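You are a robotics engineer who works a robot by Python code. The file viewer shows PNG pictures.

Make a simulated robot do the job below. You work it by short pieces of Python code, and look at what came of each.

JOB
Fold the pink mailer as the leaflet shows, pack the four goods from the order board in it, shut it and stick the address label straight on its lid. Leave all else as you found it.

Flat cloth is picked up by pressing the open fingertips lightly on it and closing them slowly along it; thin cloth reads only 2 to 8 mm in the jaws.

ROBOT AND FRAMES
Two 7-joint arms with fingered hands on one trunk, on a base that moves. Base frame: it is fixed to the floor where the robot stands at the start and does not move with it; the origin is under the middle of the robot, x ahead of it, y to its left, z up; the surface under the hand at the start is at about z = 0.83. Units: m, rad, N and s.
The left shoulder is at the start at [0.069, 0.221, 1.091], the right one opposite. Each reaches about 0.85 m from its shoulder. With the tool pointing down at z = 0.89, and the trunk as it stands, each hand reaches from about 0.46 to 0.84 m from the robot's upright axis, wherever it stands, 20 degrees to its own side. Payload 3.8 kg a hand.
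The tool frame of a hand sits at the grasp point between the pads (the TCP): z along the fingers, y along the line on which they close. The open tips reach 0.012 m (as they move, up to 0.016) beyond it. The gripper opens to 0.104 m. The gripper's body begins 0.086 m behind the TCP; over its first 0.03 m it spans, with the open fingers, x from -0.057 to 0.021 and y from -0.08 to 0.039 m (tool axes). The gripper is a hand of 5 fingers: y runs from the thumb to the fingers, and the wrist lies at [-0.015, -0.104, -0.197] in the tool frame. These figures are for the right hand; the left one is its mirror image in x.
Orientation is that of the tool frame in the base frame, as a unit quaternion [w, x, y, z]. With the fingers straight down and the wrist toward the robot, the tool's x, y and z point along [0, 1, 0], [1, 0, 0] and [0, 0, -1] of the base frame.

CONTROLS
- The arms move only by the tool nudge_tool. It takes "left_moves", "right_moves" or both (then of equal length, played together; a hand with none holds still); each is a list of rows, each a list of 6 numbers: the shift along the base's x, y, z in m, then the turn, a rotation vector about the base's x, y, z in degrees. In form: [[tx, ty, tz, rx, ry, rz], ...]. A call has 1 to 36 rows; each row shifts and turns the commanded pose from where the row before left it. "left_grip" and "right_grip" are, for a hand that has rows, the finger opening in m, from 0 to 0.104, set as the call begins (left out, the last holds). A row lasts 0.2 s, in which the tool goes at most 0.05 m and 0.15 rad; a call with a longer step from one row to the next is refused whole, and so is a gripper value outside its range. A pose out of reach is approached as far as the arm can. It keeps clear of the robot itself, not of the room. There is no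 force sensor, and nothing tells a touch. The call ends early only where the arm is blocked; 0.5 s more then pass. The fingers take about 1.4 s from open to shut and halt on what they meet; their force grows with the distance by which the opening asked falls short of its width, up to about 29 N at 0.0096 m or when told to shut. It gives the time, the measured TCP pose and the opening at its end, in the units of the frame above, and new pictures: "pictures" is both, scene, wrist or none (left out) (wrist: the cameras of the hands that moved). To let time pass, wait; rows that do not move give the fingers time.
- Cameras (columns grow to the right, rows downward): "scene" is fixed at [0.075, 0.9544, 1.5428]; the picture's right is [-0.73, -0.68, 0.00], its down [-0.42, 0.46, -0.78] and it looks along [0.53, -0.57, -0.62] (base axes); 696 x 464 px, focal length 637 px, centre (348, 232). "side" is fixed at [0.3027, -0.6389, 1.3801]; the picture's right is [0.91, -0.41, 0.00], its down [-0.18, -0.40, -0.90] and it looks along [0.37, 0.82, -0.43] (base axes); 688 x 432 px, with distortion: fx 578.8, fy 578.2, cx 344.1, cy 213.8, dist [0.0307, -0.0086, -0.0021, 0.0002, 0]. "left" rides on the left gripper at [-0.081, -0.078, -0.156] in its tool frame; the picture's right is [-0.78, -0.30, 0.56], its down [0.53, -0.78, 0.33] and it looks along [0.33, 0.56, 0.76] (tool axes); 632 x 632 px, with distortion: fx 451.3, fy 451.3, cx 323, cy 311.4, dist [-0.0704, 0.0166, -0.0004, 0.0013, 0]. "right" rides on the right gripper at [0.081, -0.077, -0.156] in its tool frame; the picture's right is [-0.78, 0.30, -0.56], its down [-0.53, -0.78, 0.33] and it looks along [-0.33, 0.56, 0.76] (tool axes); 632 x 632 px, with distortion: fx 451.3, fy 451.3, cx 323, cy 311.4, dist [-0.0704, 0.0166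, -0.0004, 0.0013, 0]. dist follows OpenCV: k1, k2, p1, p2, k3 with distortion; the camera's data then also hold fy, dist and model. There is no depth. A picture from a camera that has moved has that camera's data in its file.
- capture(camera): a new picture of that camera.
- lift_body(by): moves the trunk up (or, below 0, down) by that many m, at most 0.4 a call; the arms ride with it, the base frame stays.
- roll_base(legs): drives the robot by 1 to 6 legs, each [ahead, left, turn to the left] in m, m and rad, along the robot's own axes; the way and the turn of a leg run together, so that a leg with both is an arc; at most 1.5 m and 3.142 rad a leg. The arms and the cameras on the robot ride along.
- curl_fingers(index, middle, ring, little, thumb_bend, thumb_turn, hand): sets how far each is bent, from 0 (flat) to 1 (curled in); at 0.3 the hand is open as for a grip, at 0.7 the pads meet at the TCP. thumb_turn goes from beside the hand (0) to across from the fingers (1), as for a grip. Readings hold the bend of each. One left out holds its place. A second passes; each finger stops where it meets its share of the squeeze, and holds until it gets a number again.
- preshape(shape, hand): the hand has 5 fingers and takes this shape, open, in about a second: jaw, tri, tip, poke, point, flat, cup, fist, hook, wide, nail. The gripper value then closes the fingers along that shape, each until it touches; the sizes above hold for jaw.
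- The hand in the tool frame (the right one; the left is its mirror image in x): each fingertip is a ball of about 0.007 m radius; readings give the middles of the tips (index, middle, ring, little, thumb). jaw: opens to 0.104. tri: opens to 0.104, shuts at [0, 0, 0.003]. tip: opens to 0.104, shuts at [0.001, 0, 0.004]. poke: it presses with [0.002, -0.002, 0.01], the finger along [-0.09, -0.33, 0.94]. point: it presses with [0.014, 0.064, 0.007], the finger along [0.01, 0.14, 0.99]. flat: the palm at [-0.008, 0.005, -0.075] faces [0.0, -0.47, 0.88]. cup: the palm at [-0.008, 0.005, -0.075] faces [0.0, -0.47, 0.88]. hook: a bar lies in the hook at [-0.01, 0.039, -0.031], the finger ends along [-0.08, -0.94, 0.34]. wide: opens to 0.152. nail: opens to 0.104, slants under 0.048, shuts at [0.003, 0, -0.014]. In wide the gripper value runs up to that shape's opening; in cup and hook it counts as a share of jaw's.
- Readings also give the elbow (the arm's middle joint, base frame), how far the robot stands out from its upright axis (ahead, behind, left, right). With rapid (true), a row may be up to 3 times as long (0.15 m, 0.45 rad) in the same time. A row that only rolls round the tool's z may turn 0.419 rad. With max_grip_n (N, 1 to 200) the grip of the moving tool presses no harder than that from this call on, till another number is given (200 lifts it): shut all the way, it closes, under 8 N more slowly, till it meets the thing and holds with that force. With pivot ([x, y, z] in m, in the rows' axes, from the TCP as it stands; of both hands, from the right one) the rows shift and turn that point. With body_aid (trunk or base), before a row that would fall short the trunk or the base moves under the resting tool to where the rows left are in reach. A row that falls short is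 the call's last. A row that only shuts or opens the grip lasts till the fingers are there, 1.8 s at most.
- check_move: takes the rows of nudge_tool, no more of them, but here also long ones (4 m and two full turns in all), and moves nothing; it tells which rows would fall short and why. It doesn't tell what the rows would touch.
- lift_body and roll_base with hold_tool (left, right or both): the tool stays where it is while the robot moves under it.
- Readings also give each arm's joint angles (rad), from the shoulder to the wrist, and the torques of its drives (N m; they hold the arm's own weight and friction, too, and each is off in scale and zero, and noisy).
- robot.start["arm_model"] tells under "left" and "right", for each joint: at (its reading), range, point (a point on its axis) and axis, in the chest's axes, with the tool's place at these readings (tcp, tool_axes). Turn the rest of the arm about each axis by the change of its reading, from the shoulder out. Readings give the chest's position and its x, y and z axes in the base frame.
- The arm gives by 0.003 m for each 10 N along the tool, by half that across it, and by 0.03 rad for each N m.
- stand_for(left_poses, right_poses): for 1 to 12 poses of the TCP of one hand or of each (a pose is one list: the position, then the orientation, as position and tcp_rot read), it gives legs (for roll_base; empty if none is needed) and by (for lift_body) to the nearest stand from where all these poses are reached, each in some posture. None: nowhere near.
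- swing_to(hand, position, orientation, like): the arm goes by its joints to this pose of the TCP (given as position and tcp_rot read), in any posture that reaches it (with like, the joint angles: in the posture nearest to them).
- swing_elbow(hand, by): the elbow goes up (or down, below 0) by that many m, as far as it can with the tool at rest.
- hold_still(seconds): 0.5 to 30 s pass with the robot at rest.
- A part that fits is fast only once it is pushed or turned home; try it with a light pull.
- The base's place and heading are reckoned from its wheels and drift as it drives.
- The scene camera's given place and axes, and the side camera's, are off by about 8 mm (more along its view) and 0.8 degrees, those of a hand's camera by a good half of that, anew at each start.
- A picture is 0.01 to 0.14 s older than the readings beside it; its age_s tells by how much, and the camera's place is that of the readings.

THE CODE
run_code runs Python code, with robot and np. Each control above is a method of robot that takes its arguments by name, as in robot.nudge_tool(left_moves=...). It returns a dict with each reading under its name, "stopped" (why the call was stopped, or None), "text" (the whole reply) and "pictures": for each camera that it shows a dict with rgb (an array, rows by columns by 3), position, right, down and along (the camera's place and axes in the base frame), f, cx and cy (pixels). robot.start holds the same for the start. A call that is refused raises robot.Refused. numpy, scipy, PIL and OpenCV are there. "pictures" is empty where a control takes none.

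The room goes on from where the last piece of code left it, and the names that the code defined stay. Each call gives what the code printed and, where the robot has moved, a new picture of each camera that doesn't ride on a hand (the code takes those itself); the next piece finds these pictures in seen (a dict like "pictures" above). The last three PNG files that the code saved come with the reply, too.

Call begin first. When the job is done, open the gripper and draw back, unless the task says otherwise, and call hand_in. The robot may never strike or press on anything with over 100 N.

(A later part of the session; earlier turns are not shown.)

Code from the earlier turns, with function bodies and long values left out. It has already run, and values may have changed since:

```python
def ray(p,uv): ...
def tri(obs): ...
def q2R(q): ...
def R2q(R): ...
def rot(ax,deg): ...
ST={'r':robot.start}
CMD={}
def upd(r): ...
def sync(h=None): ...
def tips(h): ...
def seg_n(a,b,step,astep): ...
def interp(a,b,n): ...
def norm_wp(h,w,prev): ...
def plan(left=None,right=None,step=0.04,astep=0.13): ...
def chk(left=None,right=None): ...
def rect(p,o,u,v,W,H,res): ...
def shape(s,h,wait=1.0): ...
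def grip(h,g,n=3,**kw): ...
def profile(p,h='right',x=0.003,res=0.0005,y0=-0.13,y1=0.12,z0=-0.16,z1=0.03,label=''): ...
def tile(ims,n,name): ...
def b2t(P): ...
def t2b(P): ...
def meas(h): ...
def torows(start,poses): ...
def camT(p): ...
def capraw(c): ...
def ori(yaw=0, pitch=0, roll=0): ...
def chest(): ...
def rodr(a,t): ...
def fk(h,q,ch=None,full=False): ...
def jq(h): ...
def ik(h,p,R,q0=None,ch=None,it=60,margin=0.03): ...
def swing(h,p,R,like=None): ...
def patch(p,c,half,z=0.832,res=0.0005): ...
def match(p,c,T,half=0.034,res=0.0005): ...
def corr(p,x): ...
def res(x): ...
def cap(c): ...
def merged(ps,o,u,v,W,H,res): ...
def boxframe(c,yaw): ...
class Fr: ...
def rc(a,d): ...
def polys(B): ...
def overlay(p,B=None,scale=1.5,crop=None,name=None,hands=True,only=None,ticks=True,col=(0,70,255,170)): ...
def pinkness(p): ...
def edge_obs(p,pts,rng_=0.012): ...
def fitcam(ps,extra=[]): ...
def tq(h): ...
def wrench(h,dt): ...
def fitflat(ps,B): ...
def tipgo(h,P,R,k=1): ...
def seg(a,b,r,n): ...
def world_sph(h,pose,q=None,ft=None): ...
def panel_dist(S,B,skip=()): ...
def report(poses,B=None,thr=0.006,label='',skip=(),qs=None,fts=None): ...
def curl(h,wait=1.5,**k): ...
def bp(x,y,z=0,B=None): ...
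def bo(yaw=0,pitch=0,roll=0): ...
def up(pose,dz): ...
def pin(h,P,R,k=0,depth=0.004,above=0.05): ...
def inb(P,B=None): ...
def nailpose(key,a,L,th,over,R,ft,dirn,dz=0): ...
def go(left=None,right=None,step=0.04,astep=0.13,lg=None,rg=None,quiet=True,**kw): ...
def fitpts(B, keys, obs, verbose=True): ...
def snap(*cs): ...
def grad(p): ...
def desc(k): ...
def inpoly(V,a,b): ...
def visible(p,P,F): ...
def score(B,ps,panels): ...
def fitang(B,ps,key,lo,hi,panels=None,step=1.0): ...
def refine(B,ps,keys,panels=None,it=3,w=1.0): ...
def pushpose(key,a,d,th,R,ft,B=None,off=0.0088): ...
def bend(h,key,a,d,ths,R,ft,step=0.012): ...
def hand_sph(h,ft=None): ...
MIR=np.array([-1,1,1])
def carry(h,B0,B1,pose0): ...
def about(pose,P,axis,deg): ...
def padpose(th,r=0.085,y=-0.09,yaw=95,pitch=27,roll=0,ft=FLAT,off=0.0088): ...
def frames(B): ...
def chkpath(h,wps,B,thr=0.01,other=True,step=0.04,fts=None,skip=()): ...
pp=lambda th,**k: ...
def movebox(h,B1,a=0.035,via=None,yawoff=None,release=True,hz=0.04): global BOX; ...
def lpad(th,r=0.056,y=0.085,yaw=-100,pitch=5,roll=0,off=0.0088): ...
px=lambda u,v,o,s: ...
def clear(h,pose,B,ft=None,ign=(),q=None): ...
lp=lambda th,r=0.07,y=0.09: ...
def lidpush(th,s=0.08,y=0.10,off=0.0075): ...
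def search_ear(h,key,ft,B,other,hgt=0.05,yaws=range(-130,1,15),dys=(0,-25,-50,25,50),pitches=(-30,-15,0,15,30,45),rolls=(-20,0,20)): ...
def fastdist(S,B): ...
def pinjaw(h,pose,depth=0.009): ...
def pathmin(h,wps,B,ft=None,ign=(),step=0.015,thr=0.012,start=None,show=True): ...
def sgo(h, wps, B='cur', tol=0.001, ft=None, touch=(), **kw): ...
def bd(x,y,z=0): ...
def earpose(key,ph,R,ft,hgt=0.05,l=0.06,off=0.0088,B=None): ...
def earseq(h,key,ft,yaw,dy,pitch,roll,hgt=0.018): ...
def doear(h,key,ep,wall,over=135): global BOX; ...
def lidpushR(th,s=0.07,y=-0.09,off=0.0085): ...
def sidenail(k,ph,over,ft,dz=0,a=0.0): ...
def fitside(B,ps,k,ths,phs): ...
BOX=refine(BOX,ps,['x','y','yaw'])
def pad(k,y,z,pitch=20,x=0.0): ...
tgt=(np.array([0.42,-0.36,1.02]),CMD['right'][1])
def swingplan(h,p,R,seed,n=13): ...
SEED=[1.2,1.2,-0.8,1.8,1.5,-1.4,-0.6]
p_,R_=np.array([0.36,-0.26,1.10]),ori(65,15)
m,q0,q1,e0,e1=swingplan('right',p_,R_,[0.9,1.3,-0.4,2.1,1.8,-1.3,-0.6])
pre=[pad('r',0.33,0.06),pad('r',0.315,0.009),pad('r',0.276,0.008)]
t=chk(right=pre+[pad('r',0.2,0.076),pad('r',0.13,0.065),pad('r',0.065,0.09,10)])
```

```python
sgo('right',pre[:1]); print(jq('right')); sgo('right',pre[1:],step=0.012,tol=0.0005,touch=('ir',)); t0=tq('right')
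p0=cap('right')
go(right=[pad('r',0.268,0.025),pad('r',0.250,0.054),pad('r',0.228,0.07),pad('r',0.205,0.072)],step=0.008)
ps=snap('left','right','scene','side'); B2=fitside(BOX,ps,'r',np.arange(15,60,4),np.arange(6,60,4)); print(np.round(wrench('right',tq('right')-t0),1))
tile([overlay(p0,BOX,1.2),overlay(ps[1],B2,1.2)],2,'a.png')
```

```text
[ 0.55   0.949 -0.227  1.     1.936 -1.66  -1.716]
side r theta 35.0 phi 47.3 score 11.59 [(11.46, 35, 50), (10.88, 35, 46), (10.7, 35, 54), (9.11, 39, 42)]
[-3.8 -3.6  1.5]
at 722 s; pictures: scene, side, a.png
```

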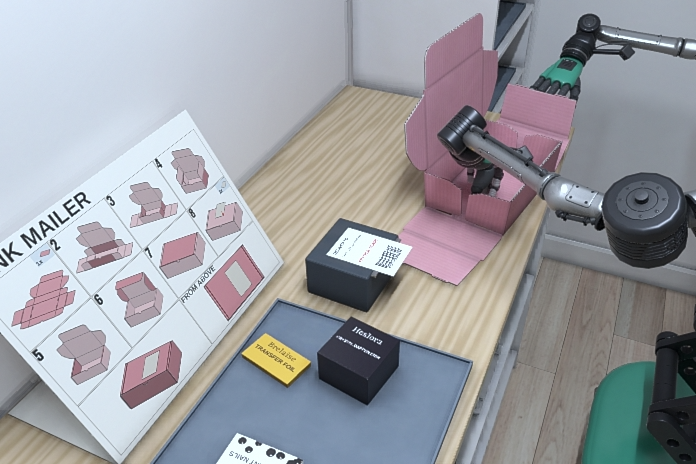

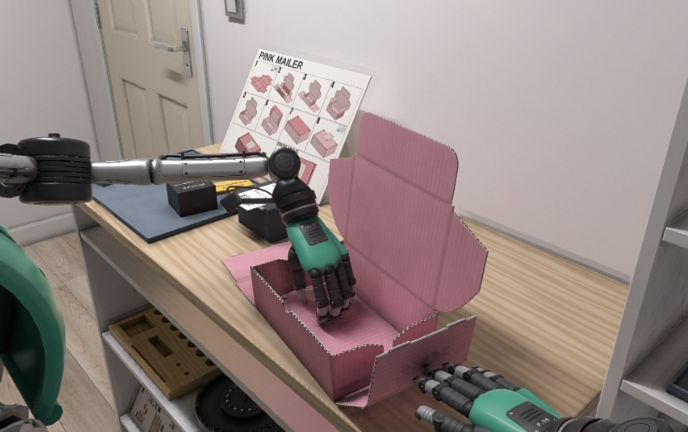

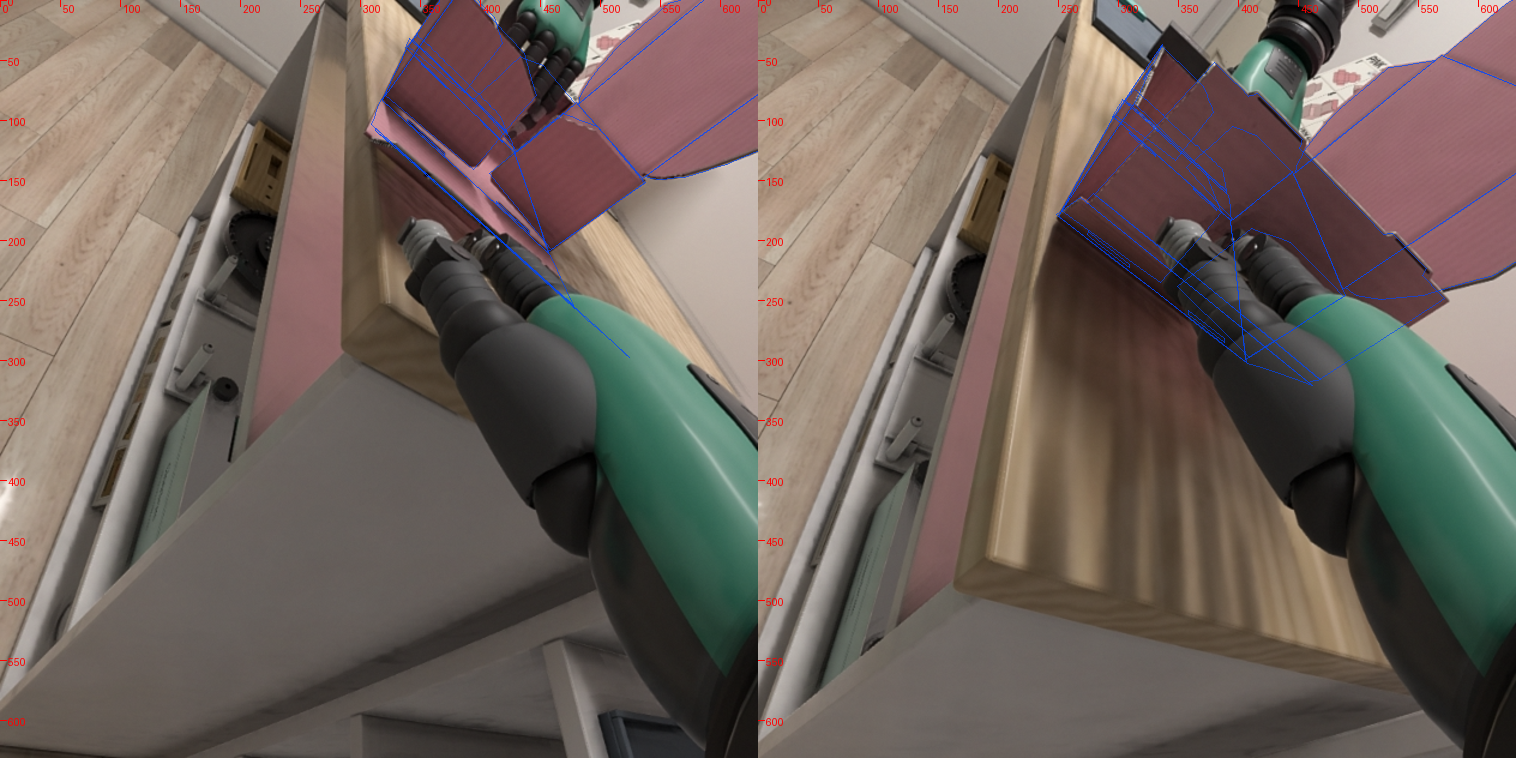

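```python
go(right=[pad('r',0.19,0.06),pad('r',0.172,0.051),pad('r',0.1565,0.057),pad('r',0.141,0.062),pad('r',0.131,0.063)],step=0.007)
print(inb(tips('right')[1]),np.round(wrench('right',tq('right')-t0),1))
ps=snap('left','right','scene','side'); B2=fitside(BOX,ps,'r',np.arange(76,97,4),np.arange(6,60,4)); B2=refine(B2,ps,['x','y','yaw','front','back'])
tile([overlay(ps[0],B2,1.2),overlay(ps[1],B2,1.2)],2,'a.png'); overlay(ps[3],B2,3,(230,230,520,432),'b.png')
```

```text
right at [ 0.4923 -0.2191  0.8512] err mm [0.5 1.  7.4] rot err [ 2.5 -1.   0.1] gap 0.096
[-0.0006 -0.1317  0.0784] [-7.8 -5.9 13.3]
side r theta 89.3 phi 26.0 score 11.12 [(11.1, 92, 22), (10.18, 88, 30), (9.73, 88, 34), (9.35, 92, 26)]
{'x': 0.542, 'y': -0.001, 'yaw': -9.8482, 'front': 89.0, 'back': 83.5}
at 725 s; pictures: scene, side, a.png, b.png
```

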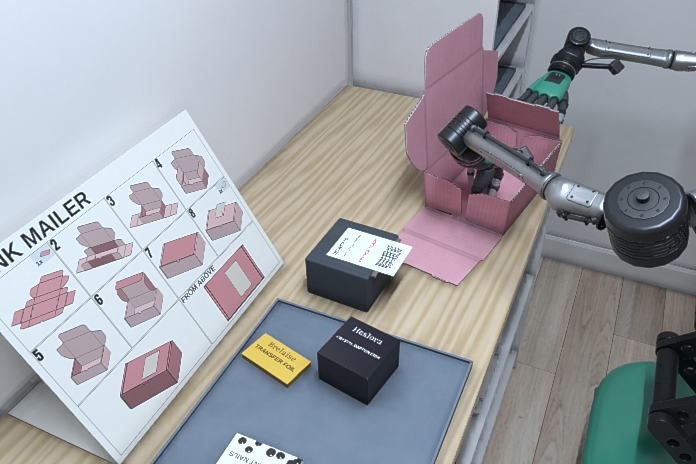

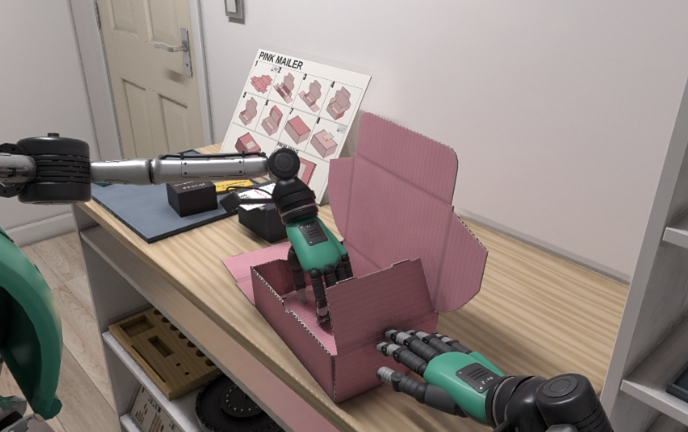

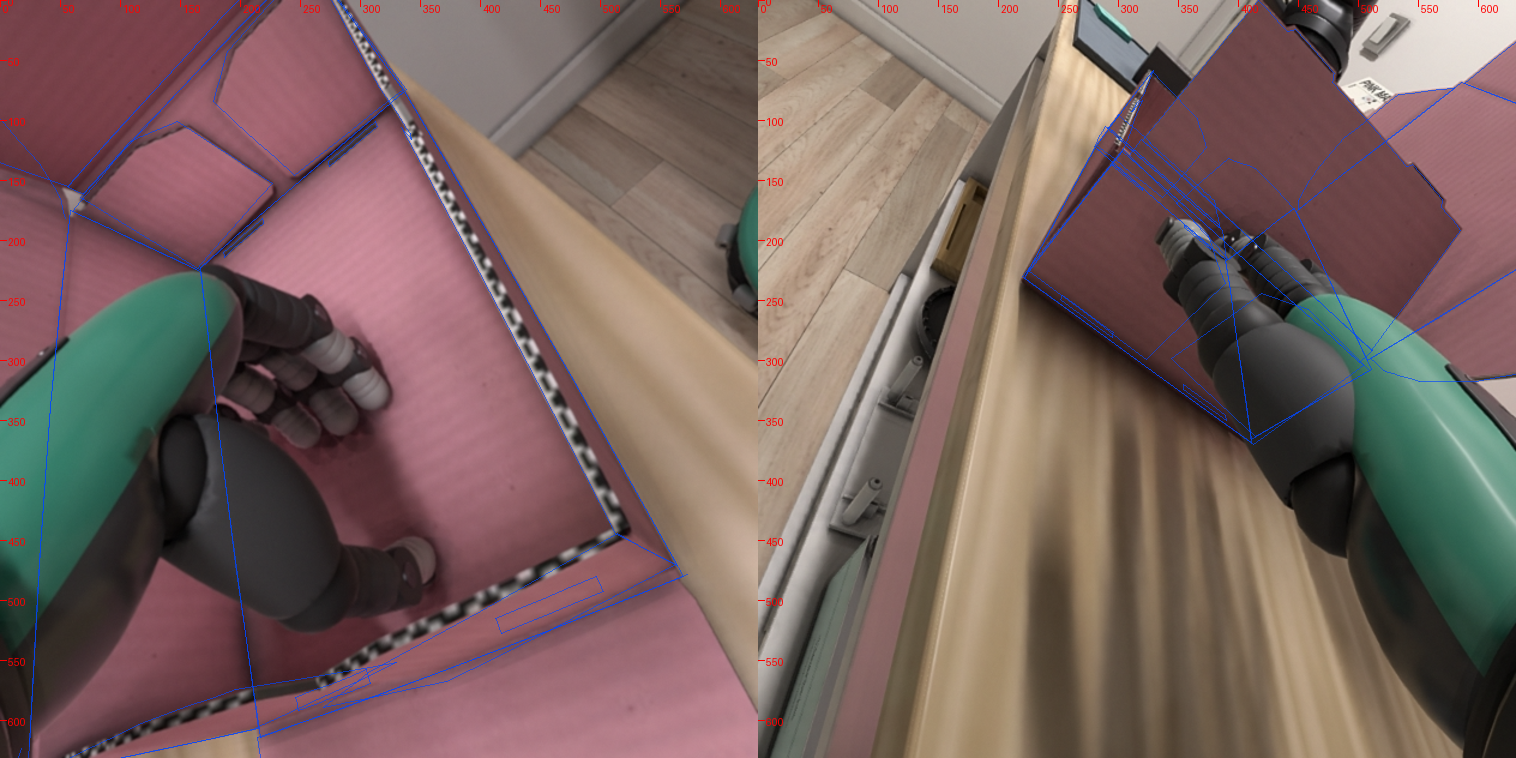

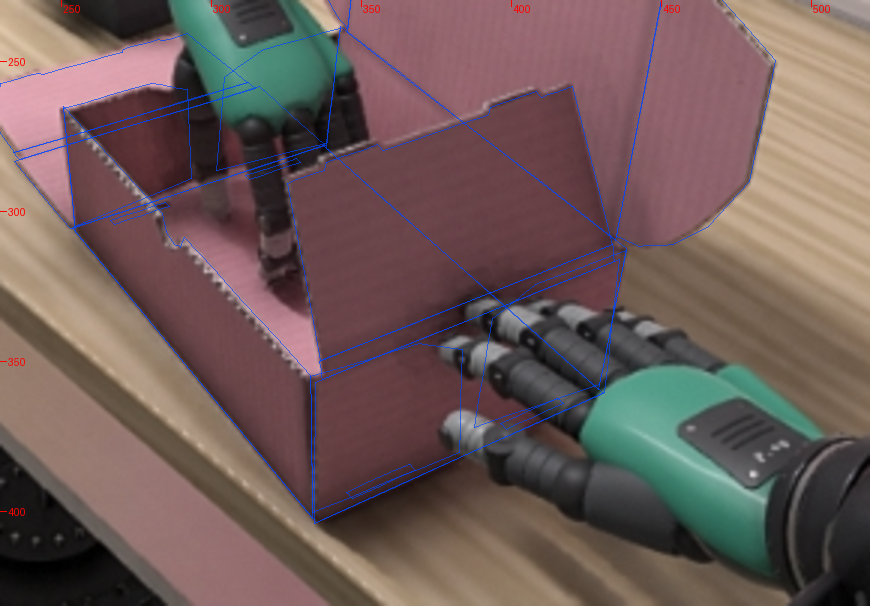

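```python
BOX.update(front=88)
go(right=[pad('r',0.134,0.074),pad('r',0.15,0.075),pad('r',0.168,0.07),pad('r',0.188,0.058),pad('r',0.215,0.06),pad('r',0.26,0.08)],step=0.01)
ps=snap('left','right','scene','side'); BOX=fitside(BOX,ps,'r',np.arange(40,76,4),np.arange(6,50,4)); BOX=refine(BOX,ps,['x','y','yaw','front','back'])
go(right=[pad('r',0.34,0.16)])
shape('jaw','right',0.5); JT={}
for g in(0.10,0.08,0.06,0.04,0.02,0.01):
    grip('right',g,7); JT[g]=np.array(ST['r']['right_fingertips']); print(g,JT[g][[0,1,2,4]].ravel())
def jawft(g,h='right'):
    ks=sorted(JT); A=np.array([JT[k] for k in ks]); out=np.array([[np.interp(g,ks,A[:,i,j]) for j in range(3)] for i in range(5)]); return out*(MIR if h=='left' else 1)
def rollpose(k,th,ph,rc=0.043,ht=0.036,x=-0.008,pitch=None,gap=None,sq=0.0):
    sg=1 if k=='l' else -1; h='left' if k=='l' else 'right'; B=dict(BOX,**{'s'+k:th,'p'+k:ph/2,'i'+k:ph/2}); F=frames(B)
    Fp=inb(F['i'+k].P(x,rc,-0.0082)); Tp=inb(F['s'+k].P(x,ht,-0.0082)); d=Fp-Tp
    if gap is None: gap=np.hypot(d[1],d[2])-0.014
    if pitch is None: pitch=np.degrees(np.arctan2(d[2],-sg*d[1]))
    R=bo(-90*sg,pitch); ft=jawft(gap,h); tip=ft[:2].mean(0); tip[0]=0
    return (bp(*Fp)-R@tip,R),float(gap-sq),pitch,B
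for th,ph,pi,g in[(BOX['sr'],BOX['pr']*2,58,0.076),(68,40,58,0.076),(78,55,58,0.076),(88,65,None,None),(88,90,None,None),(88,120,None,None),(88,150,None,None),(88,168,None,None),(89,180,None,None)]:
    pose,gg,pi,B=rollpose('r',th,ph,pitch=pi,gap=g); report({'right':pose,'left':meas('left')},B,thr=0.004,label='%d %d gap %.3f pitch %.0f'%(th,ph,gg,pi),fts={'right':jawft(gg)},skip=('base',))
```

```text
side r theta 48.0 phi 20.7 score 11.65 [(11.31, 48, 22), (10.8, 48, 18), (10.01, 44, 30), (9.73, 52, 10)]
{'x': 0.5424, 'y': -0.002, 'yaw': -9.8482, 'front': 88.6545, 'back': 84.0455}
0.1 [ 0.0061  0.0571  0.0031 -0.0114  0.0589  0.0037 -0.0275  0.0578 -0.0002  0.0003 -0.0582  0.002 ]
0.08 [ 0.0062  0.0471  0.0047 -0.0104  0.0478  0.0047 -0.0265  0.048   0.0004  0.0002 -0.0478  0.0021]
0.06 [ 0.0065  0.0371  0.0043 -0.0112  0.0366  0.003  -0.0269  0.0376  0.0003 -0.0007 -0.038   0.0031]
0.04 [ 0.0055  0.027   0.0042 -0.0106  0.0266  0.0041 -0.027   0.0284  0.0001  0.0002 -0.0278  0.0028]
0.02 [ 0.0058  0.0174  0.0044 -0.0114  0.0166  0.0043 -0.0263  0.018  -0.0003  0.0003 -0.0183  0.0024]
0.01 [ 0.0063  0.012   0.0044 -0.0105  0.0122  0.0048 -0.0266  0.0134 -0.0004  0.0005 -0.0131  0.0034]
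48 20 gap 0.076 pitch 58 R/ir:index 4,indextip 1,middle 1,middletip 1,ringtip 3 | L/table:indextip 0,middletip 0,ringtip 3,thumbtip -0 | L-R 205 (middle,middletip)
68 40 gap 0.076 pitch 58 R/ir:indextip 1,middletip 1 | L/table:indextip 0,middletip 0,ringtip 3,thumbtip -0 | L-R 160 (middle,middletip)
78 55 gap 0.076 pitch 58 R/ir:indextip 1,middletip 1 | L/table:indextip 0,middletip 0,ringtip 3,thumbtip -0 | L-R 129 (middle,middletip)
88 65 gap 0.074 pitch 59 R/efr:thumbtip 4 | R/sr:thumbtip 3 | R/ir:indextip 1,middletip 1 | L/table:indextip 0,middletip 0,ringtip 3,thumbtip -0 | L-R 102 (middle,middletip)
88 90 gap 0.066 pitch 46 R/efr:thumbtip 3 | R/sr:thumbtip 3 | R/ir:indextip 1,middletip 1 | L/table:indextip 0,middletip 0,ringtip 3,thumbtip -0 | L-R 85 (middle,middletip)
88 120 gap 0.051 pitch 30 R/efr:thumbtip 3 | R/sr:thumbtip 2 | R/ir:indextip 1,middletip 1 | L/table:indextip 0,middletip 0,ringtip 3,thumbtip -0 | L-R 75 (middle,middle)
88 150 gap 0.032 pitch 15 R/efr:thumbtip 3 | R/sr:thumbtip 2 | R/ir:indextip 1,middletip 1,ringtip 4 | L/table:indextip 0,middletip 0,ringtip 3,thumbtip -0 | L-R 71 (middle,middle)
88 168 gap 0.020 pitch 5 R/efr:thumbtip 3 | R/sr:thumbtip 3 | R/ir:indextip 2,middletip 1,ringtip 3 | L/table:indextip 0,middletip 0,ringtip 3,thumbtip -0 | L-R 75 (middle,middle)
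89 180 gap 0.011 pitch -4 R/efr:thumb 4,thumbtip 2 | R/sr:thumb 4,thumbtip 2 | R/ir:indextip 1,middletip 1,ringtip 3 | L/table:indextip 0,middletip 0,ringtip 3,thumbtip -0 | L-R 73 (middle,middle)
at 744 s; pictures: scene, side
```

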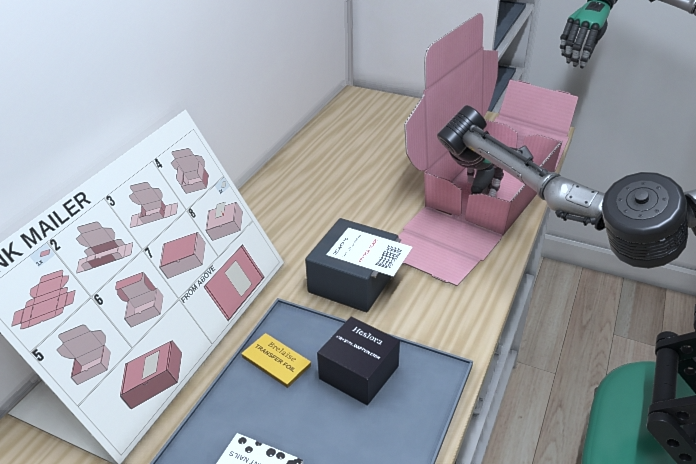

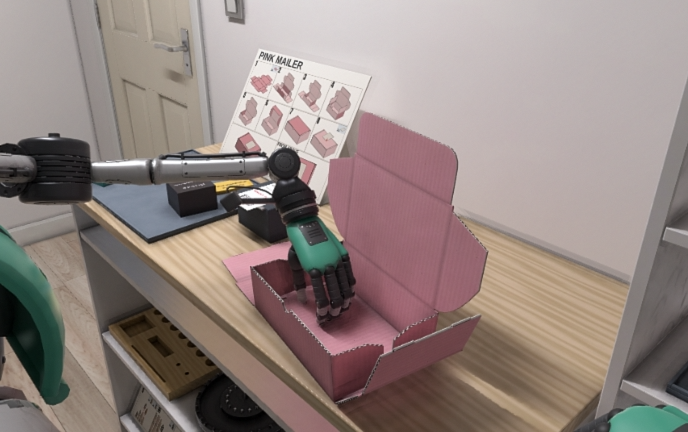

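```python
import inspect
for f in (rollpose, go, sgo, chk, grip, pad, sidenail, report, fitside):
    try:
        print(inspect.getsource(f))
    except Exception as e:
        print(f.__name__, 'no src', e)
print(BOX)
ps=snap('scene','side','left','right')
print(type(ps))
```

```text
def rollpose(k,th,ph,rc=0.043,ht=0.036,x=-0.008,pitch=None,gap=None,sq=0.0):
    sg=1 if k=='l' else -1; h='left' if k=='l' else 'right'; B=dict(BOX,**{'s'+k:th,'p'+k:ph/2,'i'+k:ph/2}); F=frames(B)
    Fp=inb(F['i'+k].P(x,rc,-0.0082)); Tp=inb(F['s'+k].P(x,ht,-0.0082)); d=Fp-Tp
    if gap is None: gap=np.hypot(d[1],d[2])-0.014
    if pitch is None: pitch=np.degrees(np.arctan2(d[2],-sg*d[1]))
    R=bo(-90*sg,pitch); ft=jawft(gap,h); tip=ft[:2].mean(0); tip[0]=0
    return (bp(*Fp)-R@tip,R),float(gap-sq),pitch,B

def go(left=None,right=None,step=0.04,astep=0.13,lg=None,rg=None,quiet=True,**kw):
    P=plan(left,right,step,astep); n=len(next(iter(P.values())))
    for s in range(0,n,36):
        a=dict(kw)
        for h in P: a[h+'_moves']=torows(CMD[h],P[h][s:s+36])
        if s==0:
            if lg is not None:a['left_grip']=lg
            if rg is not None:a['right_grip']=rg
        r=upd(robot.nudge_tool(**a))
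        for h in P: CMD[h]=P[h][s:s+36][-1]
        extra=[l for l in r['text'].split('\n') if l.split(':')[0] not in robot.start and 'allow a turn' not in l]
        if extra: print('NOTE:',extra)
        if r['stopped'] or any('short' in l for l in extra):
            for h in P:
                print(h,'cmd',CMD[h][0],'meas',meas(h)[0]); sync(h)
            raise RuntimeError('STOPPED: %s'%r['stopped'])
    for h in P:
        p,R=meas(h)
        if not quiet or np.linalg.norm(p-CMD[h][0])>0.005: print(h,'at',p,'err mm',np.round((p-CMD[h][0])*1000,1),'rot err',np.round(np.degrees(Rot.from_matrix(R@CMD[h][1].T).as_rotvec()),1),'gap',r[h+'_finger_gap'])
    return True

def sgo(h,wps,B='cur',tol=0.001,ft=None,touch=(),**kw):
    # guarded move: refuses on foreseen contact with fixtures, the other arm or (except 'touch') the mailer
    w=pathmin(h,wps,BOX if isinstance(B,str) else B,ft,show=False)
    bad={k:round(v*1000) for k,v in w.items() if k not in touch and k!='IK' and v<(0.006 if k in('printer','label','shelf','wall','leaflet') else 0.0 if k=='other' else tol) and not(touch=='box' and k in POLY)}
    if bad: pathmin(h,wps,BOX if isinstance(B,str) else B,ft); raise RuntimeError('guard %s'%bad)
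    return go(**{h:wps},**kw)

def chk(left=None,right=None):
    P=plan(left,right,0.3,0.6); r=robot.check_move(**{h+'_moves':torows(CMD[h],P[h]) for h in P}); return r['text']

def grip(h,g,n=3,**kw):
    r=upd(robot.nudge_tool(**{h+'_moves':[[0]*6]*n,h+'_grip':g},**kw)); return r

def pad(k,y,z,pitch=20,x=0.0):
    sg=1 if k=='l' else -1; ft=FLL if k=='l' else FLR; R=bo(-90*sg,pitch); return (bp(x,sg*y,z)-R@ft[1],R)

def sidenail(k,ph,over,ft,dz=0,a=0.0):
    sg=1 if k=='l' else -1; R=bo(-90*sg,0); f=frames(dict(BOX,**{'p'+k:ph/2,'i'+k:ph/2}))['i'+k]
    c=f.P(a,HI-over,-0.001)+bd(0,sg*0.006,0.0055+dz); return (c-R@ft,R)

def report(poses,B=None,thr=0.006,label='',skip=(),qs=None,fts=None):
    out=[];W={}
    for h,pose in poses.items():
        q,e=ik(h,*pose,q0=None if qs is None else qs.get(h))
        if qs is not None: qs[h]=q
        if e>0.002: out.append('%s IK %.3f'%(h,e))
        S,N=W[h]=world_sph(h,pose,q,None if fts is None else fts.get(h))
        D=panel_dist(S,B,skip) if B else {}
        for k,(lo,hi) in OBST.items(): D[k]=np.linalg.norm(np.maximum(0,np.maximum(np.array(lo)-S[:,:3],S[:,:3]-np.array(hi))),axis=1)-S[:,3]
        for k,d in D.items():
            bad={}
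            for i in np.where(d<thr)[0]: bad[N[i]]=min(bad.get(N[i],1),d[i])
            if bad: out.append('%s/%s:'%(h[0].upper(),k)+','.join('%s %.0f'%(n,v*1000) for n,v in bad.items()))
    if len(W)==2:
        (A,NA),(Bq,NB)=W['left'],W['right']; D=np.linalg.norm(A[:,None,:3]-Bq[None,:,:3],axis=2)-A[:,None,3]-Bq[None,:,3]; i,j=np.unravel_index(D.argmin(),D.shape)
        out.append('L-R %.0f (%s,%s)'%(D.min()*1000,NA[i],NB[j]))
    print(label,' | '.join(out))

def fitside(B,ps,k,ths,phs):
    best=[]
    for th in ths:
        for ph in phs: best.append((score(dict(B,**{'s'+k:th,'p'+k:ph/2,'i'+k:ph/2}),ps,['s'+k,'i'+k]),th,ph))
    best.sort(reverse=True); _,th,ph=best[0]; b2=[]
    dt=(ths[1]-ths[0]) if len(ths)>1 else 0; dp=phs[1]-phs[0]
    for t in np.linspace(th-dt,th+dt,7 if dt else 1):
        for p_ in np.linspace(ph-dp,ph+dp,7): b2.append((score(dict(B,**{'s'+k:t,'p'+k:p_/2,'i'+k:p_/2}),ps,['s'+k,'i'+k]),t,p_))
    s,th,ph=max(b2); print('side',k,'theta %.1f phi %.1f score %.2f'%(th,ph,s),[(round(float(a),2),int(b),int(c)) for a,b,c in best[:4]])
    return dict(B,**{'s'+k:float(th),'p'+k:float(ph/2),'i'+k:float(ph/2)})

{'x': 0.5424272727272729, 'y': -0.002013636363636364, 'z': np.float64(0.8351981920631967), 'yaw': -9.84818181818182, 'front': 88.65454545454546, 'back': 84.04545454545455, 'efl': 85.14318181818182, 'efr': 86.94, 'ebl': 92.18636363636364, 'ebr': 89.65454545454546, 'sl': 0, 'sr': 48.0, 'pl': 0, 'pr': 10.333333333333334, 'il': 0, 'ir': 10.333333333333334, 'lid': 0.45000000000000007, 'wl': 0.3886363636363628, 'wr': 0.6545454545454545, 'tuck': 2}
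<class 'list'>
at 744 s; pictures: none, as the robot has not moved
```

```python
tile([overlay(p,BOX,1.2) for p in ps],2,'a.png')
print(meas('left'),meas('right'),jq('right'))
seq=[(48,21,58,.076),(58,30,58,.076),(68,40,58,.076),(78,55,58,.076),(88,65,None,None),(88,90,None,None),(88,120,None,None),(88,150,None,None),(88,168,None,None),(89,180,None,None)]
W=[]
for th,ph,pi,g in seq:
    pose,gap,pitch,B=rollpose('r',th,ph,pitch=pi,gap=g); W.append(pose)
    print(th,ph,np.round(inb(pose[0]),4),round(gap,4),round(pitch,1))
    report({'right':pose,'left':meas('left')},B,fts={'right':jawft(gap,'right')})
print(chk(right=W))
```

```text
(array([0.5435, 0.0611, 0.8429]), array([[ 0.9895, -0.1442,  0.0019],
       [-0.1442, -0.9895, -0.0005],
       [ 0.002 ,  0.0002, -1.    ]])) (array([ 0.4575, -0.426 ,  0.9419]), array([[-0.9845,  0.1652,  0.0594],
       [ 0.1755,  0.9238,  0.3404],
       [ 0.0014,  0.3455, -0.9384]])) [ 0.607  1.061 -0.166  1.14   2.011 -1.742 -1.518]
48 21 [-0.008  -0.2324  0.0656] 0.076 58
 R/ir:index 4,indextip 1,middle 1,middletip 1,ring 5,ringtip 3 | L/base:index 4,indextip -2,middle 3,middletip -2,ringtip 1,thumb 4,thumbtip -2 | L/table:indextip 0,middle 5,middletip 0,ringtip 3,thumb 6,thumbtip -0 | L-R 205 (middle,middletip)
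58 30 [-0.008  -0.2063  0.0801] 0.076 58
 R/ir:index 6,indextip 1,middle 4,middletip 1,ringtip 4 | L/base:index 4,indextip -2,middle 3,middletip -2,ringtip 1,thumb 4,thumbtip -2 | L/table:indextip 0,middle 5,middletip 0,ringtip 3,thumb 6,thumbtip -0 | L-R 184 (middle,middletip)
68 40 [-0.008  -0.177   0.0873] 0.076 58
 R/ir:indextip 1,middletip 1,ringtip 5 | L/base:index 4,indextip -2,middle 3,middletip -2,ringtip 1,thumb 4,thumbtip -2 | L/table:indextip 0,middle 5,middletip 0,ringtip 3,thumb 6,thumbtip -0 | L-R 160 (middle,middletip)
78 55 [-0.008  -0.1437  0.0845] 0.076 58
 R/ir:indextip 1,middletip 1,ringtip 5 | L/base:index 4,indextip -2,middle 3,middletip -2,ringtip 1,thumb 4,thumbtip -2 | L/table:indextip 0,middle 5,middletip 0,ringtip 3,thumb 6,thumbtip -0 | L-R 129 (middle,middletip)
88 65 [-0.008  -0.116   0.0754] 0.0742 58.8
 R/efr:thumbtip 4 | R/sr:thumbtip 3 | R/ir:indextip 1,middletip 1,ringtip 5 | L/base:index 4,indextip -2,middle 3,middletip -2,ringtip 1,thumb 4,thumbtip -2 | L/table:indextip 0,middle 5,middletip 0,ringtip 3,thumb 6,thumbtip -0 | L-R 102 (middle,middletip)
88 90 [-0.008  -0.1102  0.067 ] 0.0655 46.0
 R/efr:thumbtip 3 | R/sr:thumbtip 3 | R/ir:indextip 1,middletip 1,ringtip 4 | L/base:index 4,indextip -2,middle 3,middletip -2,ringtip 1,thumb 4,thumbtip -2 | L/table:indextip 0,middle 5,middletip 0,ringtip 3,thumb 6,thumbtip -0 | L-R 85 (middle,middletip)
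88 120 [-0.008  -0.1089  0.0555] 0.0507 30.5
 R/efr:thumbtip 3 | R/sr:thumbtip 2 | R/ir:indextip 1,middletip 1,ringtip 4 | L/base:index 4,indextip -2,middle 3,middletip -2,ringtip 1,thumb 4,thumbtip -2 | L/table:indextip 0,middle 5,middletip 0,ringtip 3,thumb 6,thumbtip -0 | L-R 75 (middle,middle)
88 150 [-0.008  -0.1136  0.0456] 0.0321 14.6
 R/efr:thumbtip 3 | R/sr:thumb 6,thumbtip 2 | R/ir:indextip 1,middletip 1,ringtip 4 | L/base:index 4,indextip -2,middle 3,middletip -2,ringtip 1,thumb 4,thumbtip -2 | L/table:indextip 0,middle 5,middletip 0,ringtip 3,thumb 6,thumbtip -0 | L-R 71 (middle,middle)
88 168 [-0.008  -0.1185  0.0414] 0.0196 4.6
 R/efr:thumbtip 3 | R/sr:thumb 5,thumbtip 3 | R/ir:indextip 2,middletip 1,ringtip 3 | L/base:index 4,indextip -2,middle 3,middletip -2,ringtip 1,thumb 4,thumbtip -2 | L/table:indextip 0,middle 5,middletip 0,ringtip 3,thumb 6,thumbtip -0 | L-R 75 (middle,middle)
89 180 [-0.008  -0.1217  0.0396] 0.011 -3.6
 R/efr:thumb 4,thumbtip 2 | R/sr:thumb 4,thumbtip 2 | R/ir:index 5,indextip 1,middletip 1,ringtip 3,littletip 5 | L/base:index 4,indextip -2,middle 3,middletip -2,ringtip 1,thumb 4,thumbtip -2 | L/table:indextip 0,middle 5,middletip 0,ringtip 3,thumb 6,thumbtip -0 | L-R 73 (middle,middle)
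every row is in reach
right fingertips at the last pose, as now bent (base frame): [[0.59, -0.093, 0.871], [0.607, -0.09, 0.871], [0.622, -0.087, 0.875], [0.637, -0.082, 0.887], [0.599, -0.116, 0.873]]
at 744 s; pictures: scene, side, a.png
```

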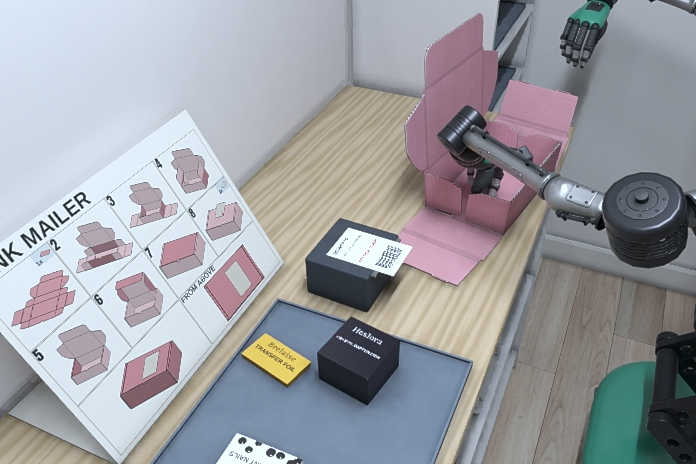

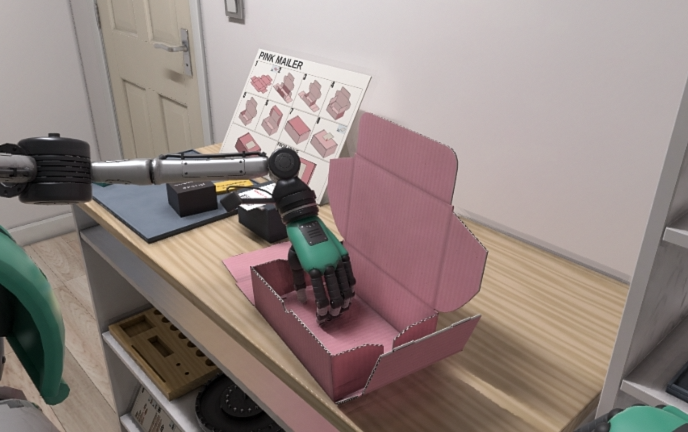

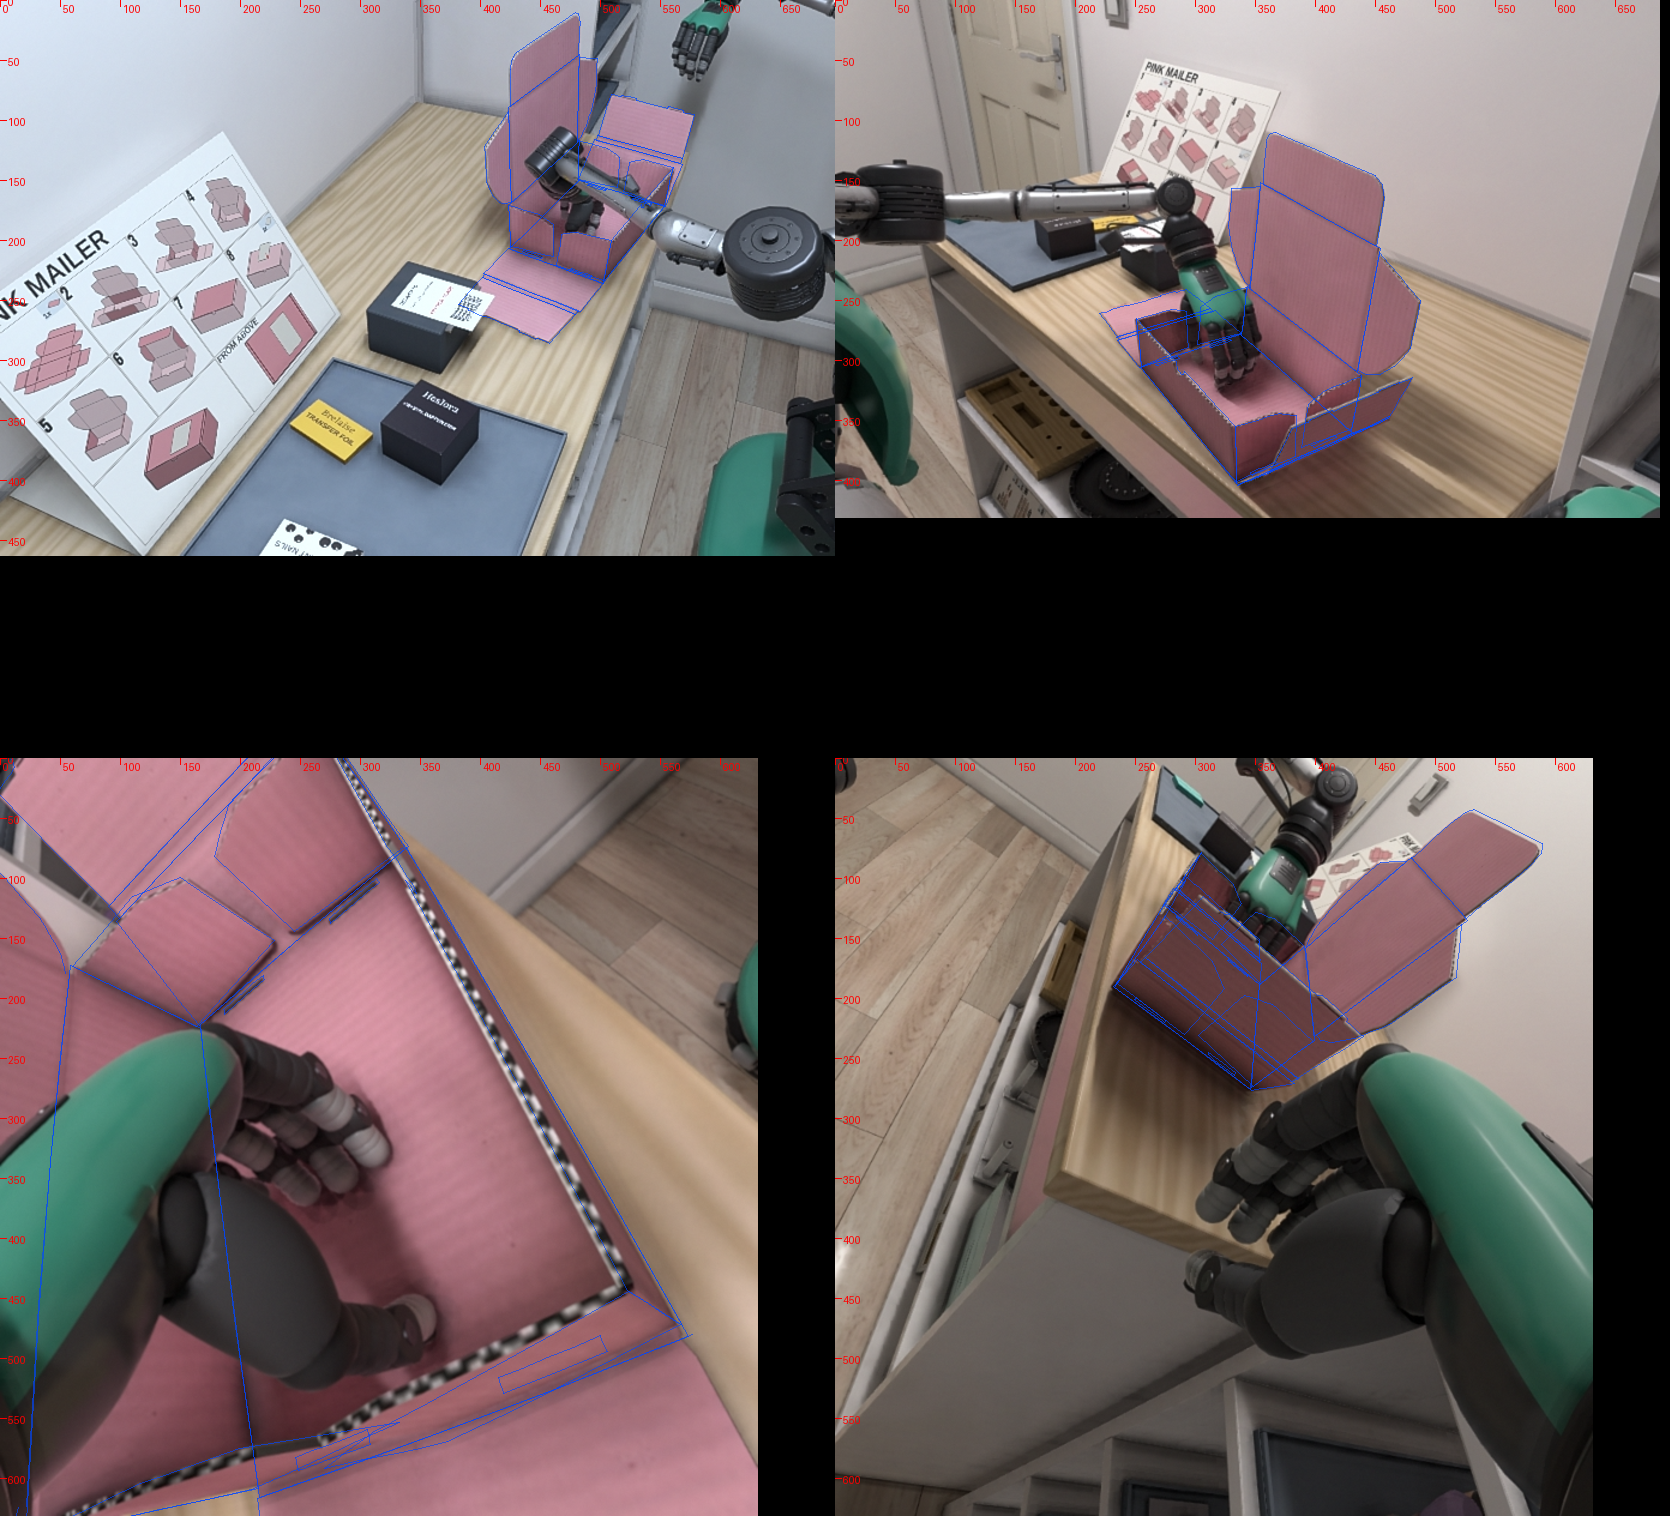

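```python
grip('right',0.076,3)
P0,g,_,B=rollpose('r',48,21,pitch=58,gap=.076)
pre=(P0[0]+bd(0,-0.035,-0.012),P0[1])
ft=jawft(0.076,'right')
print(pathmin('right',[pre,P0],BOX,ft))
print(chk(right=[pre,P0]))
```

```text
right 15 steps; {'table': '9 thumbtip @11', 'ir': '1 middle @14'}
{'table': np.float64(0.008717104437163566), 'ir': np.float64(0.0008062696031954503)}
every row is in reach
right fingertips at the last pose, as now bent (base frame): [[0.603, -0.187, 0.937], [0.62, -0.184, 0.937], [0.636, -0.185, 0.939], [0.654, -0.194, 0.949], [0.616, -0.234, 0.861]]
at 746 s; pictures: scene, side
```

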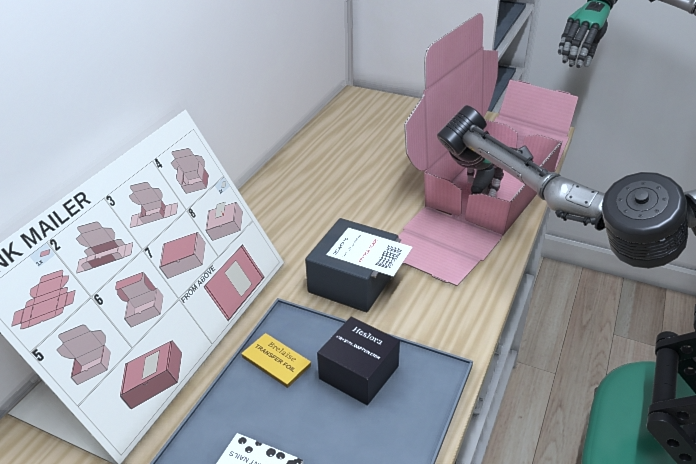

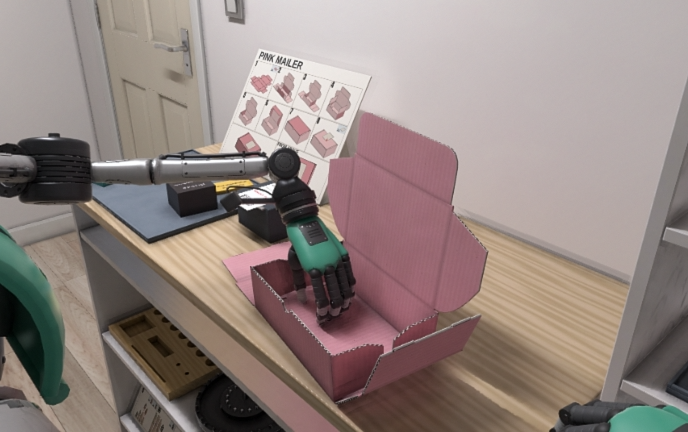

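```python
pre=(P0[0]+bd(0,-0.035,0.0),P0[1])
sgo('right',[pre,P0],ft=ft,touch=('ir',),step=0.02)
t0=tq('right')
for th,ph in [(58,30),(68,40),(78,55)]:
    pose,gap,pitch,B=rollpose('r',th,ph,pitch=58,gap=.076)
    go(right=[pose],step=0.008)
    print(th,ph,np.round(wrench('right',tq('right')-t0),1))
ps=snap('scene','side','left','right')
B=fitside(BOX,ps,'r',np.arange(60,95,4),np.arange(20,90,5))
tile([overlay(p,B,1.2) for p in ps],2,'a.png')
```

```text
58 30 [-1.1 -1.3  0.4]
68 40 [-3.3 -4.1 -0. ]
78 55 [-3.5 -5.3  1. ]
side r theta 88.0 phi 30.0 score 9.18 [(9.18, 88, 30), (9.11, 92, 25), (8.68, 92, 20), (8.4, 88, 35)]
at 752 s; pictures: scene, side, a.png
```

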